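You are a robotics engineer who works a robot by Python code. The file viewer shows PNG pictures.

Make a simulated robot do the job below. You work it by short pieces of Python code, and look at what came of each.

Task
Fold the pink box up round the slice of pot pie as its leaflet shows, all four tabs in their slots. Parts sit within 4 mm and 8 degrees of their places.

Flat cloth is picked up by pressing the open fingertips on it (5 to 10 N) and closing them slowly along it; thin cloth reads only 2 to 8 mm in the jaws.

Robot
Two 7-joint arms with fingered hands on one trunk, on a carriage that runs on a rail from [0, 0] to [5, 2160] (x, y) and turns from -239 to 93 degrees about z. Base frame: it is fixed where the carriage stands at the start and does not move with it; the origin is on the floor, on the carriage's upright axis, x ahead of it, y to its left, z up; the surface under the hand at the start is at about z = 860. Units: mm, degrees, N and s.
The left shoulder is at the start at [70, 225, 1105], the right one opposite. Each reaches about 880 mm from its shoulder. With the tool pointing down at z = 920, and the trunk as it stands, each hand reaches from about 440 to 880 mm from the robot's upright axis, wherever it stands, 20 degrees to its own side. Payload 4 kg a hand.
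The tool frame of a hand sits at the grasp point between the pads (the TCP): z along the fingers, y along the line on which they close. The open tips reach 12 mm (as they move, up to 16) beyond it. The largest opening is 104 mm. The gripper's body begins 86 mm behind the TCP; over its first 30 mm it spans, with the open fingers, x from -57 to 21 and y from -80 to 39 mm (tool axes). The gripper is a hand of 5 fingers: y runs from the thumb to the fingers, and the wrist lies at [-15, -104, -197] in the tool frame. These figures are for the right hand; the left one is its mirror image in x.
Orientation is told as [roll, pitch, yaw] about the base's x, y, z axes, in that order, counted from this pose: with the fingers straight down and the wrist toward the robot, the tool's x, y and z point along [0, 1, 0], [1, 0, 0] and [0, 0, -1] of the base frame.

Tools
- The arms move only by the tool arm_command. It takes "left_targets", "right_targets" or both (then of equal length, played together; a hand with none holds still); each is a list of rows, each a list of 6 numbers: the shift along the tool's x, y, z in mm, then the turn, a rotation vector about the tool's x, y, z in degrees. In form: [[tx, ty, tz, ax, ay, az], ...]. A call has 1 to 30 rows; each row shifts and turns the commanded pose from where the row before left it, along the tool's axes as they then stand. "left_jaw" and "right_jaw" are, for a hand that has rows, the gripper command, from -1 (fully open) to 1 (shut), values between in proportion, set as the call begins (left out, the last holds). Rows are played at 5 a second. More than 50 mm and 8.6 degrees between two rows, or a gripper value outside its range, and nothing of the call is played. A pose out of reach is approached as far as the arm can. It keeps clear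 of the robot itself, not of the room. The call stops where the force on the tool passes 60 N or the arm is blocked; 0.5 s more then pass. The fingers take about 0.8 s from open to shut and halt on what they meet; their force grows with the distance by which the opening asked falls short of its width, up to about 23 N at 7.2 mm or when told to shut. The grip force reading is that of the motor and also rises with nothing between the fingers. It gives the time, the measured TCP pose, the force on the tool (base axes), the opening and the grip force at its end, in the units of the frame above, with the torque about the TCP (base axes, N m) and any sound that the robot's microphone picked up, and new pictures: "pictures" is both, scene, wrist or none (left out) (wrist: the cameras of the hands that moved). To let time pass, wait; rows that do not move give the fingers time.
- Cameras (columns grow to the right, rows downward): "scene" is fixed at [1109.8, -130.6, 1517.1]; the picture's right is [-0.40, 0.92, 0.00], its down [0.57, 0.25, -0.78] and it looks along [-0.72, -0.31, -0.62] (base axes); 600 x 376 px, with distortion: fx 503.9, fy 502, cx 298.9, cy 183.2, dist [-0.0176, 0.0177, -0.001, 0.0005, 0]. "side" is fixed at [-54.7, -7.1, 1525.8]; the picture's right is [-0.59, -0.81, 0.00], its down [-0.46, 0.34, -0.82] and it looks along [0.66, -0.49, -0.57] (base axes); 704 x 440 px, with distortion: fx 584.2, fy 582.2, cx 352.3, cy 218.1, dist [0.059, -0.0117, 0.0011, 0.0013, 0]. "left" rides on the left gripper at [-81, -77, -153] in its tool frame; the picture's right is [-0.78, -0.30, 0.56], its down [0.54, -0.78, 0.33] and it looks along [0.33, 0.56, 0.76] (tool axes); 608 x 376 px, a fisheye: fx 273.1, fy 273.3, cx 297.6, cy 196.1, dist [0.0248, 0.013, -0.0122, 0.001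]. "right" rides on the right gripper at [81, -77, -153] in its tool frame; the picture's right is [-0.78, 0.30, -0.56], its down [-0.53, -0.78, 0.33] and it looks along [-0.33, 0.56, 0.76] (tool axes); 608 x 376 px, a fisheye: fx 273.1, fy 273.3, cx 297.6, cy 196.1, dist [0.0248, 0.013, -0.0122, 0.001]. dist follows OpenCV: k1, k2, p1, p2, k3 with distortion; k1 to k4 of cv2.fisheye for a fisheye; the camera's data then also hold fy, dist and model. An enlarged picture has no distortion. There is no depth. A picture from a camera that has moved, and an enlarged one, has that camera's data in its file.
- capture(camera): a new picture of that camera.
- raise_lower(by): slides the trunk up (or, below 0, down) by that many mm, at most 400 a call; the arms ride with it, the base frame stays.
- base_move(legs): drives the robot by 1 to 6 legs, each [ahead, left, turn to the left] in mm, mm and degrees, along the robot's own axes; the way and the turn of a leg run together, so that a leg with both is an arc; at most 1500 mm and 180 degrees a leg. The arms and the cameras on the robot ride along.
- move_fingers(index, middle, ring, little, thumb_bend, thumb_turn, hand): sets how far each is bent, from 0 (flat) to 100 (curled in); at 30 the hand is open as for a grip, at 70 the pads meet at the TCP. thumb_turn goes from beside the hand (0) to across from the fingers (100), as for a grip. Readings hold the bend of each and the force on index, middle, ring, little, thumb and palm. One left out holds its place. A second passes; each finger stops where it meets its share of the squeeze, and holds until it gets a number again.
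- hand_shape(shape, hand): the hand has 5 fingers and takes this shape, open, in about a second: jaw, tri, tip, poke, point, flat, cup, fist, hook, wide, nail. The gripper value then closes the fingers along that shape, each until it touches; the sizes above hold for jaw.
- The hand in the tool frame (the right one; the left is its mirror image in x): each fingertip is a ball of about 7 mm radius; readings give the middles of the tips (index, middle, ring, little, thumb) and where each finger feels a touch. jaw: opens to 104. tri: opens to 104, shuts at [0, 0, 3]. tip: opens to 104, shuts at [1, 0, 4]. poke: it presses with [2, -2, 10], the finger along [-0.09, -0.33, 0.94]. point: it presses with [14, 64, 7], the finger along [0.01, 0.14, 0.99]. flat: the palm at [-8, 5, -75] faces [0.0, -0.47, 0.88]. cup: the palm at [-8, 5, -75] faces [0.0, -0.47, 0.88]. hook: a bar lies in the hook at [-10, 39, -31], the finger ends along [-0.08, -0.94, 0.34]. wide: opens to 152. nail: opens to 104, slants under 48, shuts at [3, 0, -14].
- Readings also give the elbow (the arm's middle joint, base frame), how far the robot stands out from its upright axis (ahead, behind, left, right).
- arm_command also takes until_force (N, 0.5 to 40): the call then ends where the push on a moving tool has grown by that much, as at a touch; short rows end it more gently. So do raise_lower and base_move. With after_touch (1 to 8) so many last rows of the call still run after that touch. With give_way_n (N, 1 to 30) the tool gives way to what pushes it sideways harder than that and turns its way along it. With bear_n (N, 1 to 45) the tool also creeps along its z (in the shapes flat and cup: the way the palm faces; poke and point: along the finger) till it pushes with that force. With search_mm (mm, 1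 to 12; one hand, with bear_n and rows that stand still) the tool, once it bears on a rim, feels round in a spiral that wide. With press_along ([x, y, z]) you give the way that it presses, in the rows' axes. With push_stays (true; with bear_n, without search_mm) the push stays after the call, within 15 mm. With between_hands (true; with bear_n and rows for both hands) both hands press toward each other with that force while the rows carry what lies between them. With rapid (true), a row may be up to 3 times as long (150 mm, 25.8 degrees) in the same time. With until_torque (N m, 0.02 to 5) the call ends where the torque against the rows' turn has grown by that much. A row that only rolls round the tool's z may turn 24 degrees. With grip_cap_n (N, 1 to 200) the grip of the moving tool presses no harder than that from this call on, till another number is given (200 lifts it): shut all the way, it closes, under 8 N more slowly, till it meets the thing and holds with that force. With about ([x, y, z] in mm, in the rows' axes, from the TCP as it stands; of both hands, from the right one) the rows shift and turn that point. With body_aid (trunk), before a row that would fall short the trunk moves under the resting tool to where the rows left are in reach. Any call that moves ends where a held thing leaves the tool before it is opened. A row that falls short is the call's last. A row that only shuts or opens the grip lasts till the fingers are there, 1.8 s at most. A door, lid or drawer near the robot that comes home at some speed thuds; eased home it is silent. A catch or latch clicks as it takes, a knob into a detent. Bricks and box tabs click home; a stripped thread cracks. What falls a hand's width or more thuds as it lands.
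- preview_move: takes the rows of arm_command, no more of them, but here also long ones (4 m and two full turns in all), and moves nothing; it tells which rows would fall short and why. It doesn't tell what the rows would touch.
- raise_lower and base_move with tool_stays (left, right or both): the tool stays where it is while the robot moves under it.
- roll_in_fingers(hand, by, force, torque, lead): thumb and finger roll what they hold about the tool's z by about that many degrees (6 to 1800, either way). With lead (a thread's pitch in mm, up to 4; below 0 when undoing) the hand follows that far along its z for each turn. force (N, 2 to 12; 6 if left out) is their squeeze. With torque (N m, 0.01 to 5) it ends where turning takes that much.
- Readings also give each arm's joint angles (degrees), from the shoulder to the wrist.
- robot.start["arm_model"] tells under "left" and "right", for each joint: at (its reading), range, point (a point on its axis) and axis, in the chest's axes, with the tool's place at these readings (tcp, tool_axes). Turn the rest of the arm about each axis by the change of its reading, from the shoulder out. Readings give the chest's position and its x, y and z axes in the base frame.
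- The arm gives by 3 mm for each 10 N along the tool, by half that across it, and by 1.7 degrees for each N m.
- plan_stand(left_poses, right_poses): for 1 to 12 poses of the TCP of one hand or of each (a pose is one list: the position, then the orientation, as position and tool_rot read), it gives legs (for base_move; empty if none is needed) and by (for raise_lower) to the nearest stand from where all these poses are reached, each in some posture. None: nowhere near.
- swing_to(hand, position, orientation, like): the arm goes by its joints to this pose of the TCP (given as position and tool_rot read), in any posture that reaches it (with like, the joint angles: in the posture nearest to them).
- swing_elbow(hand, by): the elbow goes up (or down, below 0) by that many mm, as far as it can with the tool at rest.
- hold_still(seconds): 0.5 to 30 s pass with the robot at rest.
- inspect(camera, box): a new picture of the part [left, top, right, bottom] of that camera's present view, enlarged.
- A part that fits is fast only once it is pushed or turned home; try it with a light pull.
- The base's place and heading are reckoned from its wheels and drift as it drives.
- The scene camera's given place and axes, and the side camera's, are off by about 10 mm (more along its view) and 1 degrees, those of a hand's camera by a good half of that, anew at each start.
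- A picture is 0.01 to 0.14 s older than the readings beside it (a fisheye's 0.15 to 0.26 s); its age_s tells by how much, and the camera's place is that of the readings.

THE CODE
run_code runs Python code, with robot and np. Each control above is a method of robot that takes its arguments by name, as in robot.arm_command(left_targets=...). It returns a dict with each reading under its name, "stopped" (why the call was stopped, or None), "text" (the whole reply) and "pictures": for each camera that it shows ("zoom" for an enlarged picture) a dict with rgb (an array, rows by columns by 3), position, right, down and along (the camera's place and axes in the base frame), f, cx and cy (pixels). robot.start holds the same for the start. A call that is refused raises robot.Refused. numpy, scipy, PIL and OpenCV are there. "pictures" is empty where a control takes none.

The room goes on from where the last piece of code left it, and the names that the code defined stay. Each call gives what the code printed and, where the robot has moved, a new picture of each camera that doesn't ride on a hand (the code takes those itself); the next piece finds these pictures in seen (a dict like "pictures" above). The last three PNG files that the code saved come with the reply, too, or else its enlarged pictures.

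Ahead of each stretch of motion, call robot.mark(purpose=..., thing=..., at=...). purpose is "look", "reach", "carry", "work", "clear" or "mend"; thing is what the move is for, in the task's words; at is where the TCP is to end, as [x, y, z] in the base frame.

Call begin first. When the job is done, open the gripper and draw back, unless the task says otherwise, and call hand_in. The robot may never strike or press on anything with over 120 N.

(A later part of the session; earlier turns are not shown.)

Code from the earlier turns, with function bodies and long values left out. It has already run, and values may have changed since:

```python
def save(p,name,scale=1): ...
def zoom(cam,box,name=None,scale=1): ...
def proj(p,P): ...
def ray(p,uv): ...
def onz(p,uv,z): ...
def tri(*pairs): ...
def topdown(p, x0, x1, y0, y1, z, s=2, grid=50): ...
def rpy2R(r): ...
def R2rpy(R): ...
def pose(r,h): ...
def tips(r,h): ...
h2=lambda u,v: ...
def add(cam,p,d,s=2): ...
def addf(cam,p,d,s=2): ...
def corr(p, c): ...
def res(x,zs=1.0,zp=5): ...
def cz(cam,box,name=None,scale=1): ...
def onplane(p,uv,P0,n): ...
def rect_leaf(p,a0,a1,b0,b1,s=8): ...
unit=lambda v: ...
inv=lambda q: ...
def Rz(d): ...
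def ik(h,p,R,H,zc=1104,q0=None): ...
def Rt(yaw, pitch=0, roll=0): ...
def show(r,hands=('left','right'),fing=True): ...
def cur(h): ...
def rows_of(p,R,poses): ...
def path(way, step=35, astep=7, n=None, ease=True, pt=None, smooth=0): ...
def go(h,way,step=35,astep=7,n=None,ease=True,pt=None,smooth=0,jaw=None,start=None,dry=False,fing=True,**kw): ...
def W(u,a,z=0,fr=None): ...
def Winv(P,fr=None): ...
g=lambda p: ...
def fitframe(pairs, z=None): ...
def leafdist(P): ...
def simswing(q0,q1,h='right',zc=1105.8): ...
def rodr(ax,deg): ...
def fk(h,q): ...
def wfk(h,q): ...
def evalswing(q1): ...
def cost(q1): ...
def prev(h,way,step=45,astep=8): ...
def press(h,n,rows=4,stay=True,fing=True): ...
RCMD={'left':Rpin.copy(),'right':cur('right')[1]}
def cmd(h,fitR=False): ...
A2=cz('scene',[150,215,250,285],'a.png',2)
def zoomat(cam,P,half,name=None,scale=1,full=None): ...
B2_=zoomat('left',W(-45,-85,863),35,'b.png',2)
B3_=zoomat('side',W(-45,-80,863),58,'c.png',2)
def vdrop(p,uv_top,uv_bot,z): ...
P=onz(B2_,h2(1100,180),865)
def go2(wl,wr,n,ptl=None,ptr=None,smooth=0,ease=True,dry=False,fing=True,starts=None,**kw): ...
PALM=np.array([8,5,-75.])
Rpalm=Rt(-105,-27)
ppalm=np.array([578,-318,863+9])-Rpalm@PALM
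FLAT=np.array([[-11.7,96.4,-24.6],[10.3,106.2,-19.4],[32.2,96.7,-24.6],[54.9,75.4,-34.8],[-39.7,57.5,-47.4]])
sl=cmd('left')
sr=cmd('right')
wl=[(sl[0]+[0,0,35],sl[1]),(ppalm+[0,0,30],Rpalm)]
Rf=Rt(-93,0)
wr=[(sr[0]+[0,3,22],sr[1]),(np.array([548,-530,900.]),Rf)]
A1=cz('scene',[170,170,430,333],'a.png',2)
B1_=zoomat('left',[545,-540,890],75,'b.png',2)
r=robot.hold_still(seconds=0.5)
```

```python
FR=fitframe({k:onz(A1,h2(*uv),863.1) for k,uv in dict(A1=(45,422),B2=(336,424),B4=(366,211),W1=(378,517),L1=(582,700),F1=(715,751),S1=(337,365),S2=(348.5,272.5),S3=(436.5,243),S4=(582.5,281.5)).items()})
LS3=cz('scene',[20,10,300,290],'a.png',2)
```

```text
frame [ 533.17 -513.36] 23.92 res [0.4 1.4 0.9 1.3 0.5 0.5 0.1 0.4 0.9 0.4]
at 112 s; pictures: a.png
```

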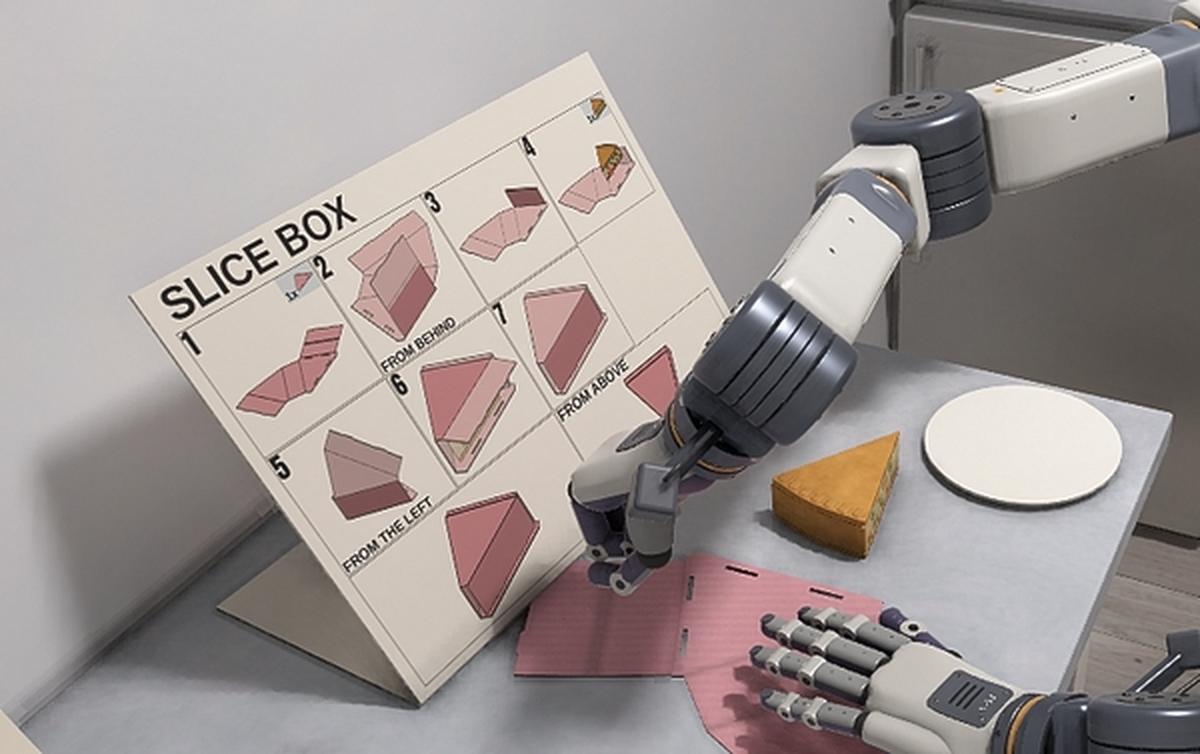

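```python
bl2=onz(LS3,h2(420,704),865); ee=onz(LS3,h2(585,548),865); print(bl2,unit(ee-bl2))
p,R=cur('left'); RCMD['left']=R
robot.mark(purpose='mend',thing='pink box blank',at=(p+[0,0,-30]).round().tolist())
r=go('left',[(p+[0,0,-22],R)],step=10,ease=False,fing=False)
r=go('left',[(p+[0,0,-45],R)],step=4,ease=False,until_force=12)
```

```text
[ 670.78 -625.58  865.  ] [-1.   0.1  0. ]
t 112.8 stopped: None | base [-2.7, 1.5, -25.0] chest [0.2, 0.2, 1106.2]
  left [563.0, -343.3, 810.7] [-1.1, -25.6, -104.3] F [-0.5, 0.4, 0.0] T [-0.01, 0.0, -0.03] w 95.9 gf 0.0 flat
  * left joints allow a turn about the tool's z of [30.0, -170.0]
t 114.9 stopped: stopped in row 6 (left hand): the force on the tool changed by as much as was asked; the commanded pose now lies on the row's line, as far along as the tool got | base [-2.7, 1.5, -25.0] chest [-0.3, 0.6, 1106.1]
  left [561.7, -343.6, 802.8] [-0.8, -26.3, -104.2] F [0.2, -1.0, 3.1] T [-0.22, 0.03, 0.03] w 95.9 gf 0.0 flat
    bend [0.0, 0.0, 0.0, 2.0, 32.0, 0.0] ff [1.0, 0.7, 1.5, 0.0, 0.0, 0.1] q [56.0, 8.2, -49.0, 53.8, 97.1, -56.1, -64.2] elbow [433.4, 85.4, 928.4]
    tips(tool) [[-11.3, 95.4, -25.6], [10.1, 106.9, -19.6], [31.7, 97.7, -23.4], [54.6, 75.1, -36.7], [-41.1, 56.2, -46.9]]
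    tips(base) [[532.9, -412.8, 868.2], [550.4, -430.7, 867.6], [573.8, -426.5, 866.7], [602.5, -407.0, 868.3], [515.3, -362.1, 870.3]]
  * left_touch [[-12.4, 94.2, -19.9], [10.9, 103.7, -15.2], [32.2, 94.9, -19.6], None, None]
  * left joints allow a turn about the tool's z of [30.0, -160.0]
  * stopped in row 6 (left hand) the force on the tool changed by as much as was asked; the commanded pose now lies on the row's line, as far along as the tool got
at 115 s; pictures: scene, side
```

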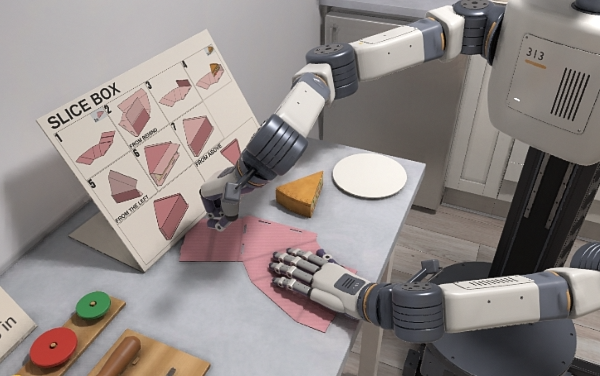

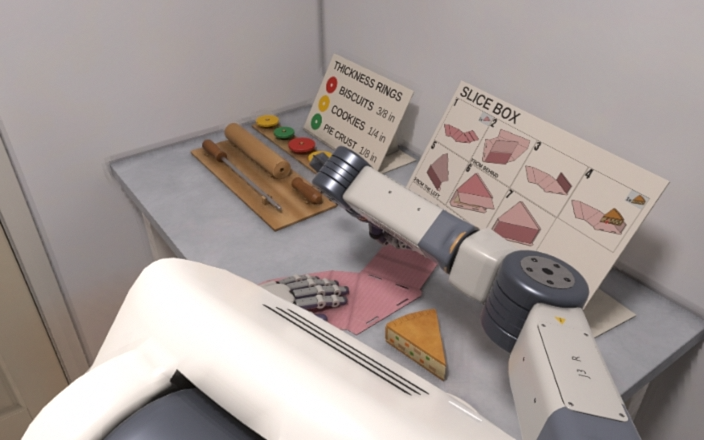

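```python
p,R=cur('left'); R=RCMD['left']
poses=[(p,R)]*5+path([(p,R),(p+[-3,48,0],R)],n=8)
robot.mark(purpose='mend',thing='pink box blank',at=poses[-1][0].round().tolist())
r=robot.arm_command(left_targets=rows_of(p,R,poses),bear_n=16,press_along=(R.T@[0,0,-1]).tolist(),push_stays=True); show(r)
A1=cz('scene',[140,180,400,343],'a.png',2)
```

```text
t 118.1 stopped: None | base [-2.7, 1.5, -25.0] chest [-2.2, 0.8, 1105.2]
  left [558.0, -299.2, 800.3] [-0.7, -26.9, -104.2] F [0.3, -6.2, 16.8] T [-0.6, 0.13, 0.01] w 95.9 gf 0.1 flat
    bend [0.0, 0.0, 0.0, 0.0, 70.0, 0.0] ff [2.7, 5.5, 3.6, 1.2, 3.5, 0.1] q [51.5, 15.5, -47.5, 64.3, 97.1, -56.7, -61.7] elbow [430.2, 133.6, 912.6]
    tips(tool) [[-11.3, 95.4, -25.6], [11.2, 106.2, -19.1], [32.8, 97.4, -23.1], [55.5, 75.0, -35.6], [-41.1, 56.2, -46.9]]
    tips(base) [[529.3, -367.7, 866.4], [548.0, -385.5, 865.3], [571.3, -381.6, 864.6], [599.7, -362.4, 865.4], [511.7, -317.1, 868.0]]
  right [546.9, -529.6, 900.5] [-0.2, 0.1, -93.1] F [0.4, 0.2, 0.2] T [0.01, 0.01, -0.02] w 0.1 gf 0.1 fist
    bend [100.0, 100.0, 100.0, 100.0, 86.0, 85.0] ff [0.0, 0.1, 0.0, 0.1, 0.0, 0.0] q [82.9, 20.1, -76.3, 55.9, 41.4, -102.3, 96.8] elbow [221.4, -459.8, 1069.0]
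    tips(tool) [[4.9, -6.3, -57.8], [-10.4, -7.0, -56.6], [-25.2, -10.6, -62.9], [-37.4, -9.8, -67.1], [19.0, 17.6, -20.4]]
    tips(base) [[552.3, -523.7, 958.3], [537.1, -522.2, 957.1], [522.5, -517.8, 963.5], [510.3, -517.9, 967.7], [565.0, -548.2, 920.8]]
  * left_still pressing with 16
  * left_touch [[-11.7, 94.1, -19.1], [11.8, 104.3, -15.1], [33.5, 94.5, -20.0], [55.0, 73.4, -31.3], [-24.6, 1.8, -66.0]]
  * left joints allow a turn about the tool's z of [50.0, -180.0]
at 118 s; pictures: scene, side, a.png
```

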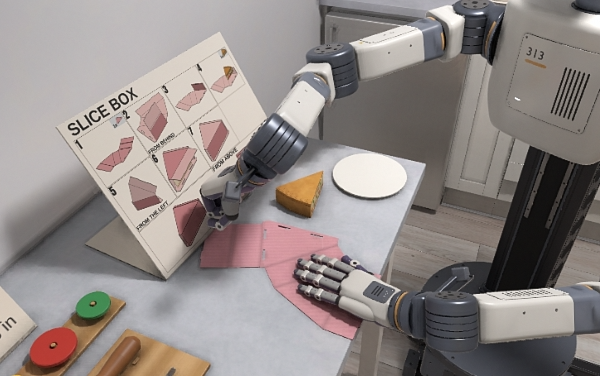

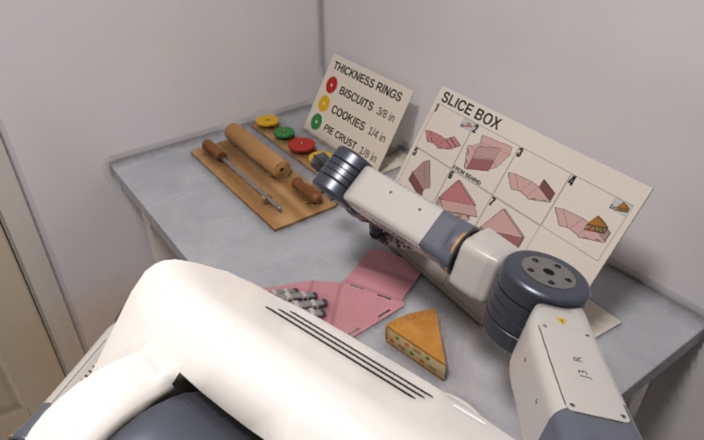

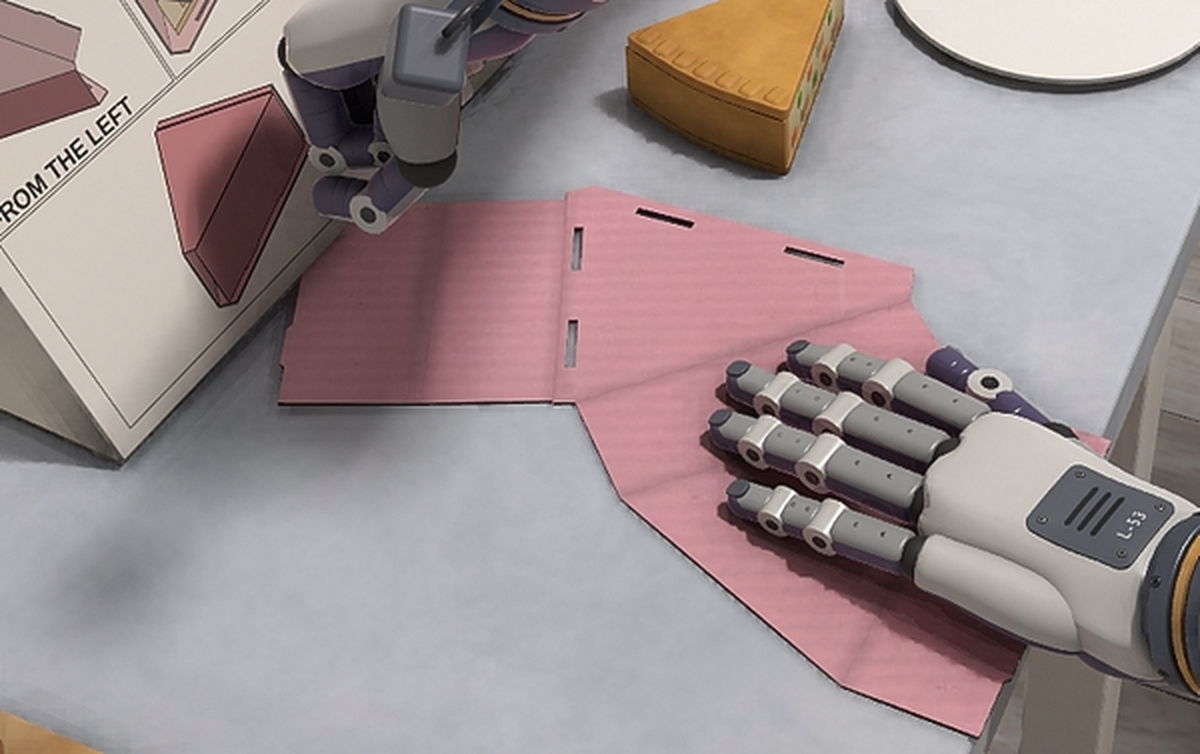

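```python
FR=fitframe({k:onz(A1,h2(*uv),863.1) for k,uv in dict(A1=(279,403),B2=(577,403),B4=(592,185),W1=(621,497),L1=(838,686),F1=(978,736),S1=(571.5,343),S2=(578,248.5),S3=(665,217),S4=(814,256),B5=(914,270)).items()})
bl2=onz(A1,h2(124,459),865); ee=onz(A1,h2(340,236),865); e2=unit(ee-bl2); nh=np.array([e2[1],-e2[0],0]); print('leaf',bl2,e2,'overlap',-(W(-55,-103.5,865)-bl2)@nh,W(-55,-103.5))
r=press('left',40,rows=8)
nb=nh*np.cos(np.radians(29.4))+np.array([0,0,np.sin(np.radians(29.4))])
Rf=Rt(np.degrees(np.arctan2(-nh[1],-nh[0])))
pf=np.array([543,-540,866.]); pf=pf-nh*(((pf-bl2)@nb-22)/np.cos(np.radians(29.4))); print(pf)
robot.mark(purpose='mend',thing='leaflet',at=pf.round().tolist())
r=go('right',[(pf,Rf)],step=12,fing=False); RCMD['right']=Rf
r=go('right',[(pf-nh*22,Rf)],step=4,ease=False,until_force=5)
show(r,('left',))
A1=cz('scene',[140,180,400,343],'a.png',2)
```

```text
frame [ 530.13 -472.84] 24.29 res [0.4 1.6 1.4 0.7 0.7 0.1 0.1 0.4 1.5 0.8 1.6]
leaf [ 669.67 -580.61  865.  ] [-1.    0.08  0.  ] overlap 21.17784164293358 [ 522.58 -589.8     0.  ]
t 122.4 stopped: None | base [-2.7, 1.5, -25.0] chest [-4.0, 2.1, 1106.0]
  left [558.7, -296.7, 798.9] [-0.8, -27.5, -104.1] F [0.4, 0.2, 39.8] T [-0.18, 0.35, 0.04] w 0.0 gf 0.1 flat
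    bend [0.0, 0.0, 0.0, 0.0, 70.0, 0.0] ff [2.0, 0.8, 6.3, 2.9, 27.6, 0.0] q [51.1, 15.0, -46.8, 62.9, 97.8, -57.1, -63.3] elbow [430.6, 132.0, 908.2]
    tips(tool) [[-11.5, 97.0, -25.8], [11.1, 107.8, -21.2], [31.2, 97.9, -24.9], [55.0, 75.8, -36.8], [-39.7, 56.0, -47.6]]
    tips(base) [[529.9, -365.8, 866.7], [548.8, -382.8, 867.3], [570.9, -377.7, 865.8], [600.2, -359.3, 865.9], [514.2, -313.8, 867.5]]
  * left_mean force [0.07, -0.39, 34.4]
  * left_still pressing with 40
  * left_touch [[-11.6, 94.6, -21.2], [11.1, 105.2, -16.5], [32.0, 96.8, -20.8], [54.2, 73.7, -33.0], [-22.8, 3.5, -68.1]]
  * right_mean force [-0.05, -0.14, 0.12]
  * left joints allow a turn about the tool's z of [50.0, -170.0]
[ 542.56 -545.42  866.  ]
t 124.9 stopped: None | base [-2.7, 1.5, -25.0] chest [-3.7, 1.8, 1106.0]
  right [545.0, -548.5, 862.9] [-0.1, 0.0, -94.6] F [0.9, -0.5, 0.8] T [-0.02, 0.02, -0.01] w 0.1 gf 0.0 fist
  * left_still pressing with 40
  * left_touch [[-11.9, 93.7, -20.3], [10.2, 104.1, -13.9], [31.5, 96.0, -20.1], [55.1, 73.7, -32.0], [-23.0, -0.6, -70.7]]
  * right joints allow a turn about the tool's z of [20.0, -140.0]
t 126.0 stopped: stopped in row 3 (right hand): the force on the tool changed by as much as was asked; the commanded pose now lies on the row's line, as far along as the tool got | base [-2.7, 1.5, -25.0] chest [-4.3, 2.8, 1105.9]
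  right [545.3, -551.0, 865.0] [0.0, -0.1, -94.6] F [0.4, 0.1, 0.1] T [-0.02, 0.0, 0.0] w 0.1 gf 0.1 fist
    bend [100.0, 100.0, 100.0, 100.0, 86.0, 85.0] ff [0.0, 0.1, 0.1, 0.0, 0.1, 0.0] q [79.8, 19.8, -76.2, 51.0, 39.4, -97.5, 96.4] elbow [222.4, -456.5, 1054.1]
    tips(tool) [[4.9, -6.3, -57.8], [-10.4, -7.0, -56.6], [-25.2, -10.6, -62.9], [-37.4, -9.8, -67.1], [20.2, 17.0, -18.6]]
    tips(base) [[550.7, -545.0, 922.8], [535.5, -543.1, 921.6], [521.0, -538.3, 927.9], [508.8, -538.1, 932.1], [564.1, -569.5, 883.6]]
  * left_still pressing with 40
  * left_touch [[-10.8, 93.6, -20.3], [11.4, 104.3, -15.1], [34.2, 95.3, -20.1], [55.5, 73.4, -31.7], [-19.6, -0.1, -70.8]]
  * right joints allow a turn about the tool's z of [20.0, -140.0]
  * stopped in row 3 (right hand) the force on the tool changed by as much as was asked; the commanded pose now lies on the row's line, as far along as the tool got
t 126.0 stopped: stopped in row 3 (right hand): the force on the tool changed by as much as was asked; the commanded pose now lies on the row's line, as far along as the tool got | base [-2.7, 1.5, -25.0] chest [-4.3, 2.8, 1105.9]
  left [557.0, -298.1, 799.5] [-0.7, -28.4, -103.9] F [-1.3, -1.9, 38.5] T [-0.58, 0.46, 0.08] w 95.9 gf 0.1 flat
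    bend [0.0, 0.0, 0.0, 0.0, 32.0, 4.0] ff [3.7, 3.1, 6.4, 1.0, 23.9, 0.1] q [50.6, 15.1, -46.4, 63.1, 98.2, -56.7, -63.9] elbow [428.2, 130.6, 907.1]
    tips(tool) [[-10.4, 95.6, -25.3], [10.7, 105.6, -20.4], [32.6, 97.6, -24.4], [54.7, 75.8, -37.0], [-41.1, 57.1, -47.1]]
    tips(base) [[529.9, -365.6, 867.3], [547.6, -381.5, 867.6], [571.1, -378.3, 867.0], [598.7, -359.3, 867.5], [511.0, -315.1, 868.5]]
  * left_still pressing with 40
  * left_touch [[-10.8, 93.6, -20.3], [11.4, 104.3, -15.1], [34.2, 95.3, -20.1], [55.5, 73.4, -31.7], [-19.6, -0.1, -70.8]]
  * right joints allow a turn about the tool's z of [20.0, -140.0]
  * stopped in row 3 (right hand) the force on the tool changed by as much as was asked; the commanded pose now lies on the row's line, as far along as the tool got
at 126 s; pictures: scene, side, a.png
```

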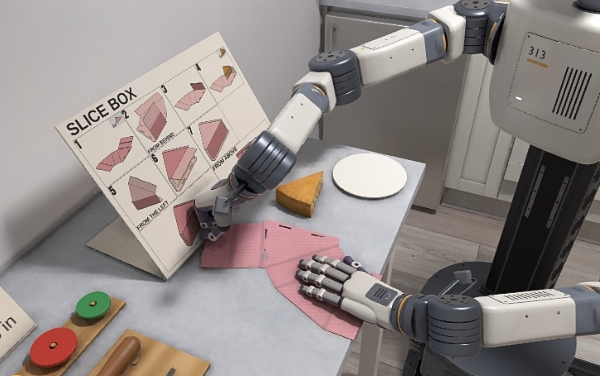

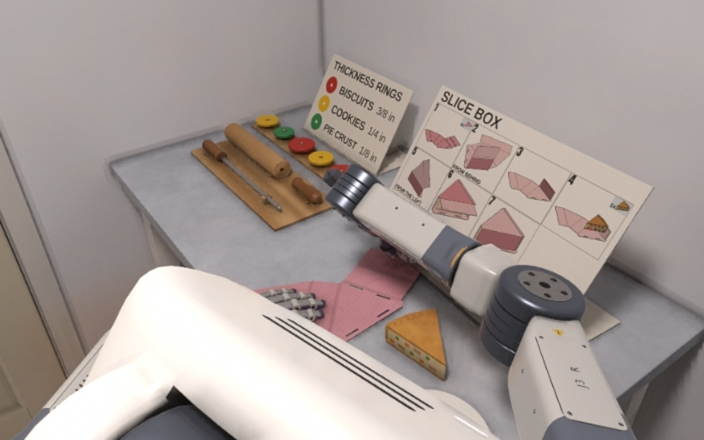

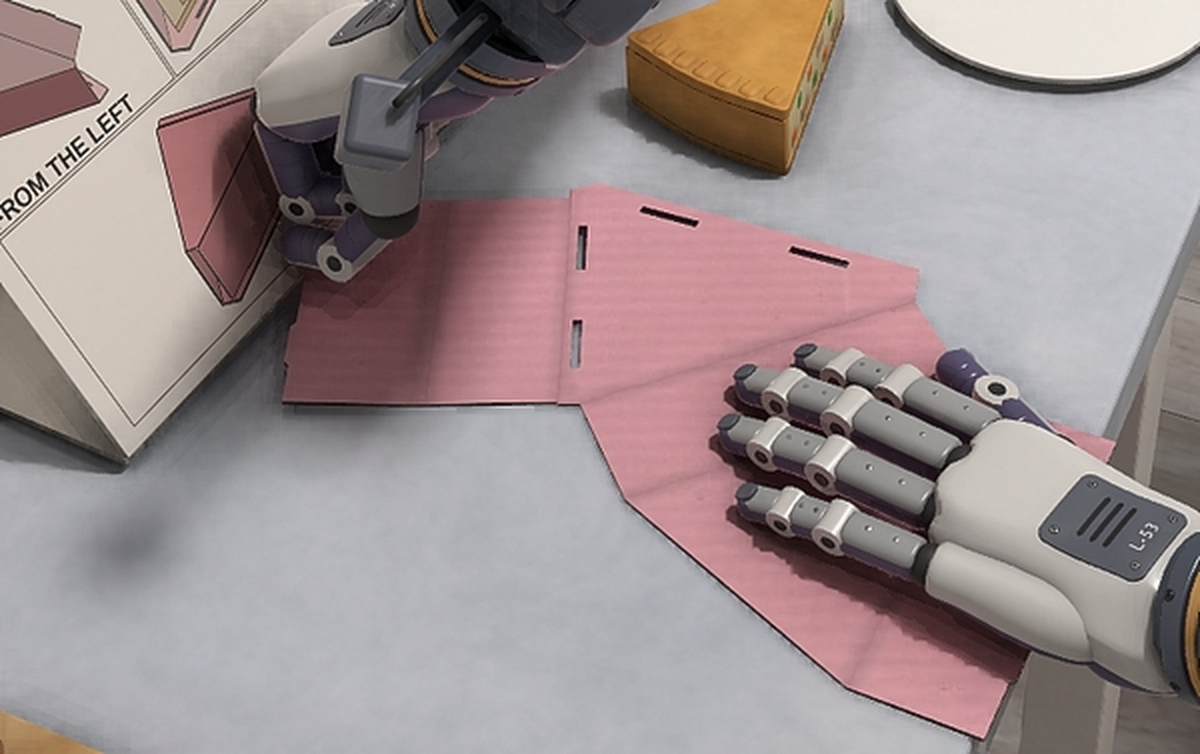

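```python
p,R=cur('right'); tgt=p-nh*20
robot.mark(purpose='mend',thing='leaflet',at=tgt.round().tolist())
r=go('right',[(tgt,R)],step=2.5,ease=False,until_force=36); show(r,('left',))
A1=cz('scene',[140,180,400,343],'a.png',2)
```

```text
t 128.4 stopped: None | base [-2.7, 1.6, -25.0] chest [-5.8, 5.9, 1105.2]
  right [545.5, -558.0, 871.7] [0.5, -0.4, -93.7] F [-3.1, 21.0, 10.6] T [-0.4, -0.17, 0.2] w 0.1 gf 0.1 fist
    bend [100.0, 100.0, 100.0, 100.0, 83.0, 85.0] ff [0.0, 0.3, 0.1, 0.0, 22.3, 0.0] q [80.1, 20.3, -75.9, 50.3, 39.1, -96.0, 94.8] elbow [222.0, -457.6, 1054.4]
    tips(tool) [[4.9, -6.3, -57.8], [-10.4, -7.0, -56.6], [-25.2, -10.6, -62.9], [-37.4, -9.8, -67.1], [19.4, 13.9, -16.0]]
    tips(base) [[550.3, -551.6, 929.5], [535.1, -549.9, 928.2], [520.5, -545.3, 934.3], [508.3, -545.3, 938.4], [563.8, -573.0, 888.0]]
  * left_still pressing with 40
  * left_touch [[-12.0, 93.9, -19.9], [10.8, 103.8, -15.0], [32.8, 96.1, -20.3], [54.6, 73.4, -31.9], [-32.2, 31.9, -53.9]]
  * right_touch [None, [-9.5, 30.4, -26.3], None, None, [16.4, 18.7, -7.7]]
  * right joints allow a turn about the tool's z of [20.0, -130.0]
t 128.4 stopped: None | base [-2.7, 1.6, -25.0] chest [-5.8, 5.9, 1105.2]
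  left [557.1, -298.6, 799.4] [-0.9, -28.2, -103.9] F [0.9, -8.2, 36.7] T [-0.4, 0.64, 0.12] w 95.9 gf 0.1 flat
    bend [0.0, 0.0, 0.0, 0.0, 32.0, 2.0] ff [4.0, 3.5, 6.3, 1.9, 22.3, 0.0] q [50.8, 14.6, -46.6, 62.3, 98.2, -56.7, -63.9] elbow [432.1, 128.2, 907.7]
    tips(tool) [[-11.9, 95.8, -24.7], [11.2, 106.5, -19.8], [33.0, 98.4, -23.8], [54.7, 75.8, -37.0], [-41.1, 57.1, -47.1]]
    tips(base) [[528.5, -366.4, 866.6], [548.0, -383.5, 867.0], [571.3, -380.1, 866.4], [598.8, -360.1, 867.1], [511.3, -315.9, 868.5]]
  * left_still pressing with 40
  * left_touch [[-12.0, 93.9, -19.9], [10.8, 103.8, -15.0], [32.8, 96.1, -20.3], [54.6, 73.4, -31.9], [-32.2, 31.9, -53.9]]
  * right_touch [None, [-9.5, 30.4, -26.3], None, None, [16.4, 18.7, -7.7]]
  * right joints allow a turn about the tool's z of [20.0, -130.0]
at 128 s; pictures: scene, side, a.png
```

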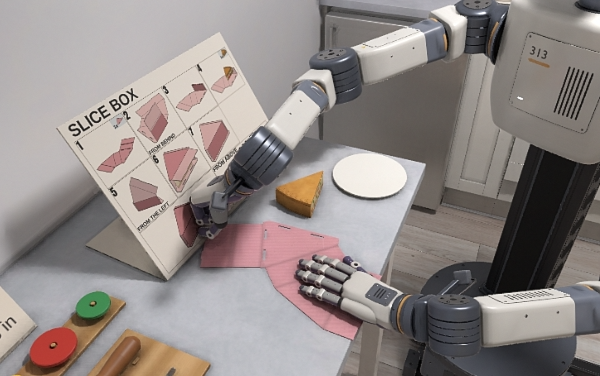

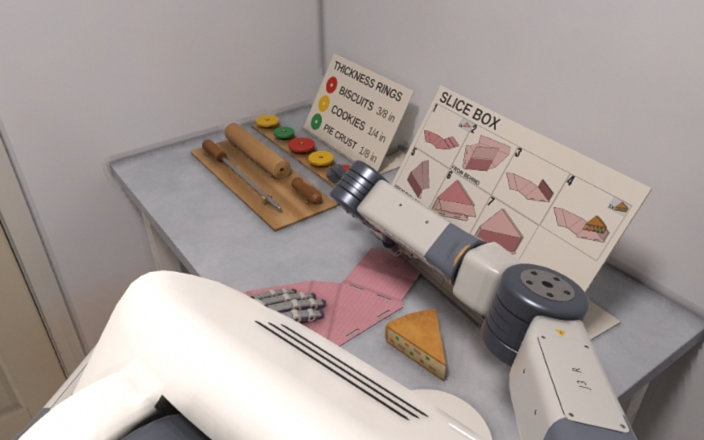

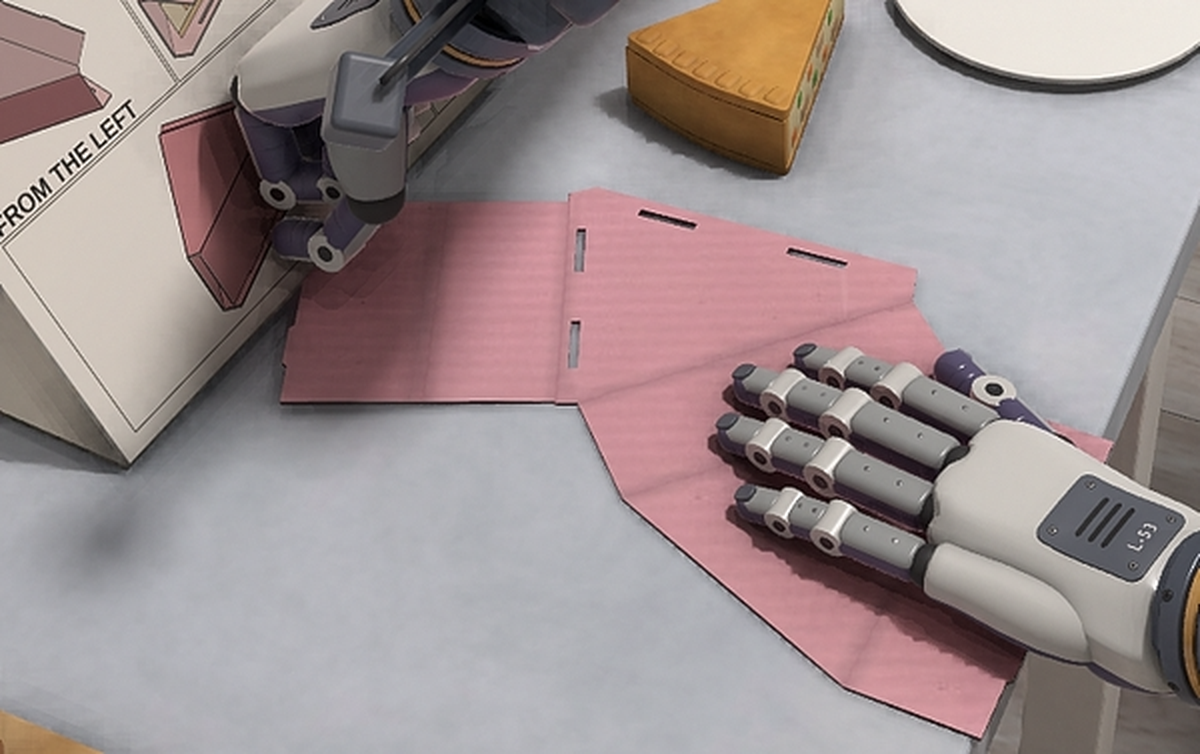

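```python
p,R=cur('right'); tgt=p-nh*14
r=go('right',[(tgt,R)],step=2,ease=False,until_force=20); show(r,('left',))
A1=cz('scene',[140,180,400,343],'a.png',2)
```

```text
t 132.6 stopped: None | base [-2.7, 1.5, -25.0] chest [-6.1, 7.5, 1105.3]
  right [546.9, -562.8, 872.1] [0.7, -0.3, -92.5] F [-2.5, 38.3, 10.2] T [-0.53, -0.18, 0.49] w 0.1 gf 0.0 fist
    bend [100.0, 100.0, 100.0, 100.0, 82.0, 85.0] ff [0.1, 0.9, 0.1, 0.0, 36.8, 0.0] q [80.1, 20.6, -75.7, 49.6, 39.0, -94.5, 93.1] elbow [216.9, -458.5, 1054.5]
    tips(tool) [[4.9, -6.3, -57.8], [-9.9, -7.0, -57.5], [-25.2, -10.6, -62.9], [-37.4, -9.8, -67.1], [20.2, 13.8, -15.9]]
    tips(base) [[551.4, -556.4, 929.9], [536.6, -555.0, 929.4], [521.4, -550.8, 934.6], [509.2, -551.0, 938.7], [566.3, -577.4, 888.3]]
  * left_still pressing with 40
  * left_touch [[-11.8, 94.0, -21.8], [10.9, 103.4, -16.3], [32.5, 94.5, -19.8], [54.6, 72.7, -33.0], [-31.6, 32.8, -53.0]]
  * right_touch [None, [-11.2, 29.6, -27.2], None, None, [16.5, 20.1, -7.2]]
  * right joints allow a turn about the tool's z of [20.0, -130.0]
t 132.6 stopped: None | base [-2.7, 1.5, -25.0] chest [-6.1, 7.5, 1105.3]
  left [555.4, -298.5, 799.0] [-0.5, -28.3, -103.7] F [-0.2, -17.2, 37.8] T [-0.34, 0.42, 0.35] w 95.9 gf 0.2 flat
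    bend [0.0, 0.0, 0.0, 1.0, 71.0, 0.0] ff [4.6, 4.7, 7.5, 3.6, 17.8, 0.0] q [50.7, 14.4, -46.8, 62.6, 97.6, -55.9, -63.5] elbow [427.7, 128.3, 906.0]
    tips(tool) [[-11.9, 95.8, -24.7], [11.2, 106.5, -19.8], [32.5, 96.5, -23.4], [54.4, 75.4, -36.3], [-35.8, 58.6, -47.2]]
    tips(base) [[526.9, -366.3, 866.3], [546.5, -383.2, 866.8], [569.6, -378.1, 865.1], [596.9, -359.5, 866.3], [514.1, -318.4, 868.6]]
  * left_still pressing with 40
  * left_touch [[-11.8, 94.0, -21.8], [10.9, 103.4, -16.3], [32.5, 94.5, -19.8], [54.6, 72.7, -33.0], [-31.6, 32.8, -53.0]]
  * right_touch [None, [-11.2, 29.6, -27.2], None, None, [16.5, 20.1, -7.2]]
  * right joints allow a turn about the tool's z of [20.0, -130.0]
at 133 s; pictures: scene, side, a.png
```

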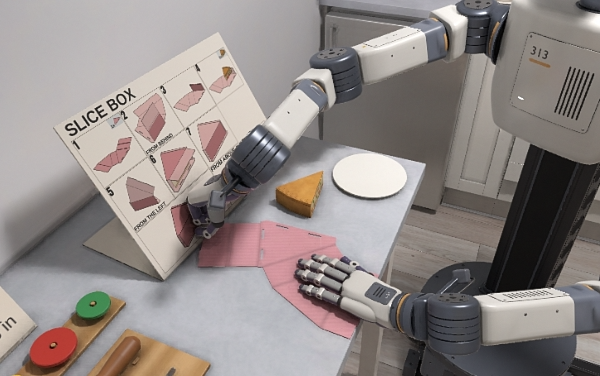

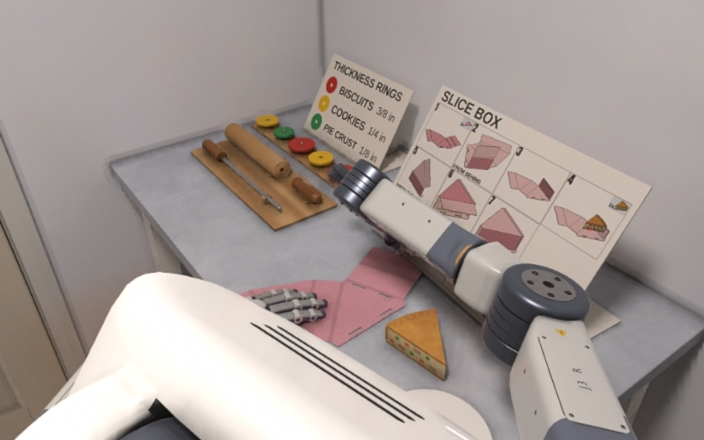

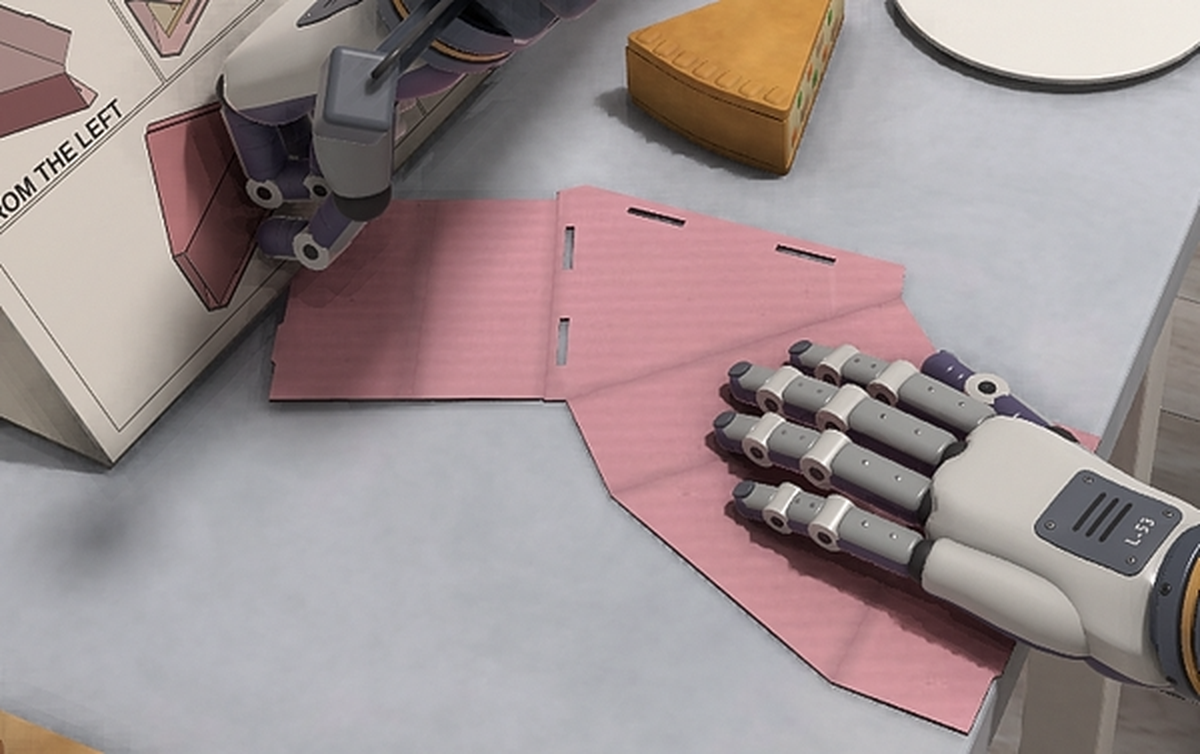

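```python
def rel(fr,corner,ed): 
    c=Winv(corner,fr); ang=np.degrees(np.arctan2(-ed[1],-ed[0]))-fr['ang']; n=np.array([ed[1],-ed[0],0])
    print('leaflet corner in blank frame',c[:2].round(1),'edge angle',round(ang,1),'corner depth',round(-(W(-55,-103.5,865,fr)-corner)@n,1),'A1 depth',round(-(W(55,-103.5,865,fr)-corner)@n,1))
FR=fitframe({k:onz(A1,h2(*uv),863.1) for k,uv in dict(A1=(270,400),B2=(566,401),B4=(585,185),W1=(610,494),L1=(830,682),F1=(966,732),S1=(562.5,341),S2=(569.5,247),S3=(656,216),S4=(806,254),B5=(905,267)).items()})
bl2=onz(A1,h2(111,461),865); ee=onz(A1,h2(450,118),865); e2=unit(ee-bl2); nh=np.array([e2[1],-e2[0],0]); print(bl2,e2); rel(FR,bl2,e2)
st=cmd('right'); p,R=st
nb=nh*np.cos(np.radians(29.4))+np.array([0,0,np.sin(np.radians(29.4))])
pf=np.array([378,-540,892.]); pf=pf-nh*(((pf-bl2)@nb-27)/np.cos(np.radians(29.4))); print(pf)
p1=np.array([p[0],-540,868.]); p2=np.array([520,-540,892.])
way=[(p1,Rf),(p2,Rf),(pf,Rf)]
pv=go('right',way,start=st,step=25,smooth=1,dry=True); assert 'every row' in pv['text']
robot.mark(purpose='mend',thing='leaflet',at=pf.round().tolist())
r=go('right',way,start=st,step=25,smooth=1); show(r,('left',),False)
A1=cz('scene',[130,150,400,343],'a.png',2)
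```

```text
frame [ 530.52 -476.54] 24.33 res [0.5 1.4 0.3 0.1 0.2 0.5 0.1 0.2 1.  0.8 1.1]
[ 672.34 -584.45  865.  ] [-1.    0.09  0.  ]
leaflet corner in blank frame [  84.8 -156.8] edge angle -29.5 corner depth 22.6 A1 depth -31.7
  cmd right [ 541.7 -585.9  863.2] [  0.    0.  -94.7] fit [ -0.4   0.5 -95. ] minus measured [ -5.2 -23.1  -8.9]
[ 377.84 -541.81  892.  ]
11 every row is in reach
right fingertips at the last pose, as now bent (base frame): [[383.0, -536.0, 951.0], [369.0, -534.0, 951.0], [354.0, -530.0, 956.0], [342.0, -529.0, 960.0], [397.0, -557.0, 909.0]]
t 136.6 stopped: None | base [-2.7, 1.5, -25.0] chest [-5.5, 2.1, 1108.5]
  right [378.5, -541.0, 893.4] [-0.1, 0.0, -94.6] F [0.1, -0.1, 0.0] T [-0.01, 0.0, -0.01] w 0.1 gf 0.1 fist
    bend [100.0, 100.0, 100.0, 100.0, 86.0, 85.0] ff [0.1, 0.0, 0.0, 0.1, 0.0, 0.1] q [79.2, 49.2, -79.0, 99.6, 49.7, -110.6, 111.7] elbow [77.6, -553.1, 1067.8]
    tips(tool) [[4.9, -6.3, -57.8], [-9.9, -7.0, -57.5], [-25.2, -10.6, -62.9], [-37.4, -9.8, -67.1], [19.3, 17.5, -18.8]]
    tips(base) [[384.0, -535.1, 951.2], [369.3, -533.2, 950.9], [354.3, -528.4, 956.3], [342.1, -528.2, 960.6], [396.4, -560.0, 912.2]]
  * left_still pressing with 40
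  * left_touch [[-12.1, 93.9, -20.4], [10.5, 104.6, -15.2], [33.3, 94.5, -19.8], [54.9, 74.2, -32.1], [-30.7, 34.2, -53.5]]
  * right joints allow a turn about the tool's z of [70.0, -260.0]
t 136.6 stopped: None | base [-2.7, 1.5, -25.0] chest [-5.5, 2.1, 1108.5]
  left [556.1, -298.9, 799.1] [-0.5, -29.0, -104.3] F [-1.5, -0.3, 40.5] T [-0.98, 0.43, 0.1] w 0.2 gf 0.0 flat
  * left_still pressing with 40
  * left_touch [[-12.1, 93.9, -20.4], [10.5, 104.6, -15.2], [33.3, 94.5, -19.8], [54.9, 74.2, -32.1], [-30.7, 34.2, -53.5]]
  * right joints allow a turn about the tool's z of [70.0, -260.0]
at 137 s; pictures: scene, side, a.png
```

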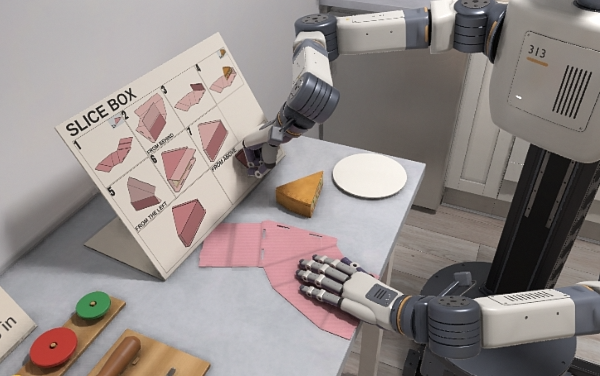

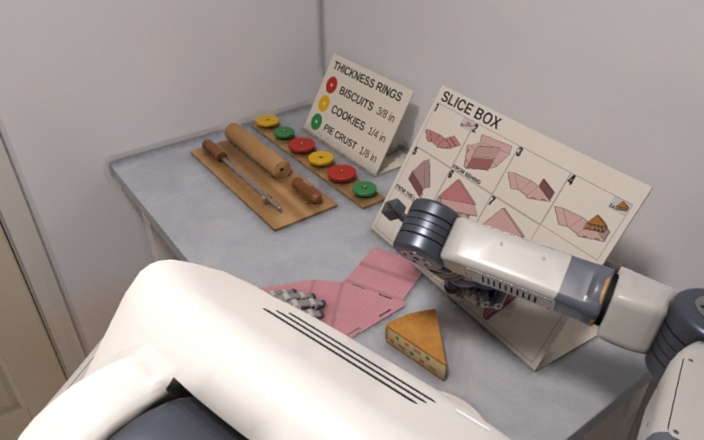

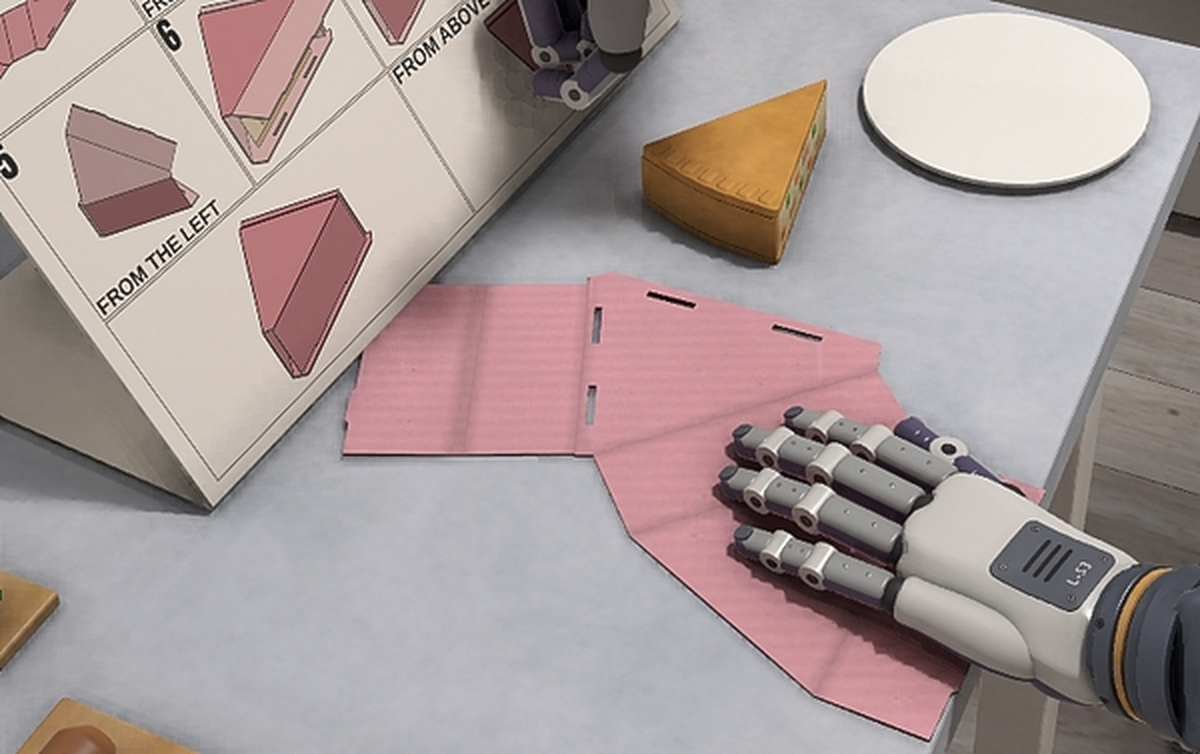

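```python
p,R=cur('right'); tgt=p-nh*42+[-8,0,-5]
robot.mark(purpose='mend',thing='leaflet',at=tgt.round().tolist())
r=go('right',[(tgt,R)],step=4,ease=False,until_force=22); show(r,('left',),False)
A1=cz('scene',[130,150,400,343],'a.png',2)
A2=cz('scene',[150,215,270,290],'b.png',2)
```

```text
t 139.4 stopped: None | base [-2.7, 1.5, -25.0] chest [-3.7, 3.8, 1108.3]
  right [367.8, -580.7, 890.4] [0.1, -0.2, -94.1] F [2.2, 5.7, 3.8] T [-0.15, -0.06, 0.12] w 0.1 gf 0.1 fist
    bend [100.0, 100.0, 100.0, 100.0, 85.0, 85.0] ff [0.1, 0.0, 0.1, 0.1, 6.2, 0.0] q [78.3, 53.7, -78.4, 97.9, 48.1, -106.0, 106.6] elbow [52.7, -558.4, 1069.2]
    tips(tool) [[4.9, -6.3, -57.8], [-9.9, -7.0, -57.5], [-25.2, -10.6, -62.9], [-37.4, -9.8, -67.1], [20.6, 18.4, -20.1]]
    tips(base) [[373.1, -574.6, 948.2], [358.3, -572.8, 947.9], [343.3, -568.1, 953.2], [331.1, -568.0, 957.4], [387.0, -600.5, 910.6]]
  * left_still pressing with 40
  * left_touch [[-11.9, 93.9, -20.0], [11.1, 104.4, -15.1], [32.3, 96.8, -20.4], [55.1, 73.8, -32.1], [-31.8, 34.2, -52.7]]
  * right_touch [None, None, None, None, [24.2, 24.3, -12.6]]
  * right joints allow a turn about the tool's z of [90.0, -250.0]
t 139.4 stopped: None | base [-2.7, 1.5, -25.0] chest [-3.7, 3.8, 1108.3]
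  left [556.1, -298.4, 799.0] [-0.5, -28.8, -104.4] F [-0.5, -2.8, 39.8] T [-0.82, 0.48, -0.07] w 0.2 gf 0.1 flat
  * left_still pressing with 40
  * left_touch [[-11.9, 93.9, -20.0], [11.1, 104.4, -15.1], [32.3, 96.8, -20.4], [55.1, 73.8, -32.1], [-31.8, 34.2, -52.7]]
  * right_touch [None, None, None, None, [24.2, 24.3, -12.6]]
  * right joints allow a turn about the tool's z of [90.0, -250.0]
at 140 s; pictures: scene, side, a.png, b.png
```

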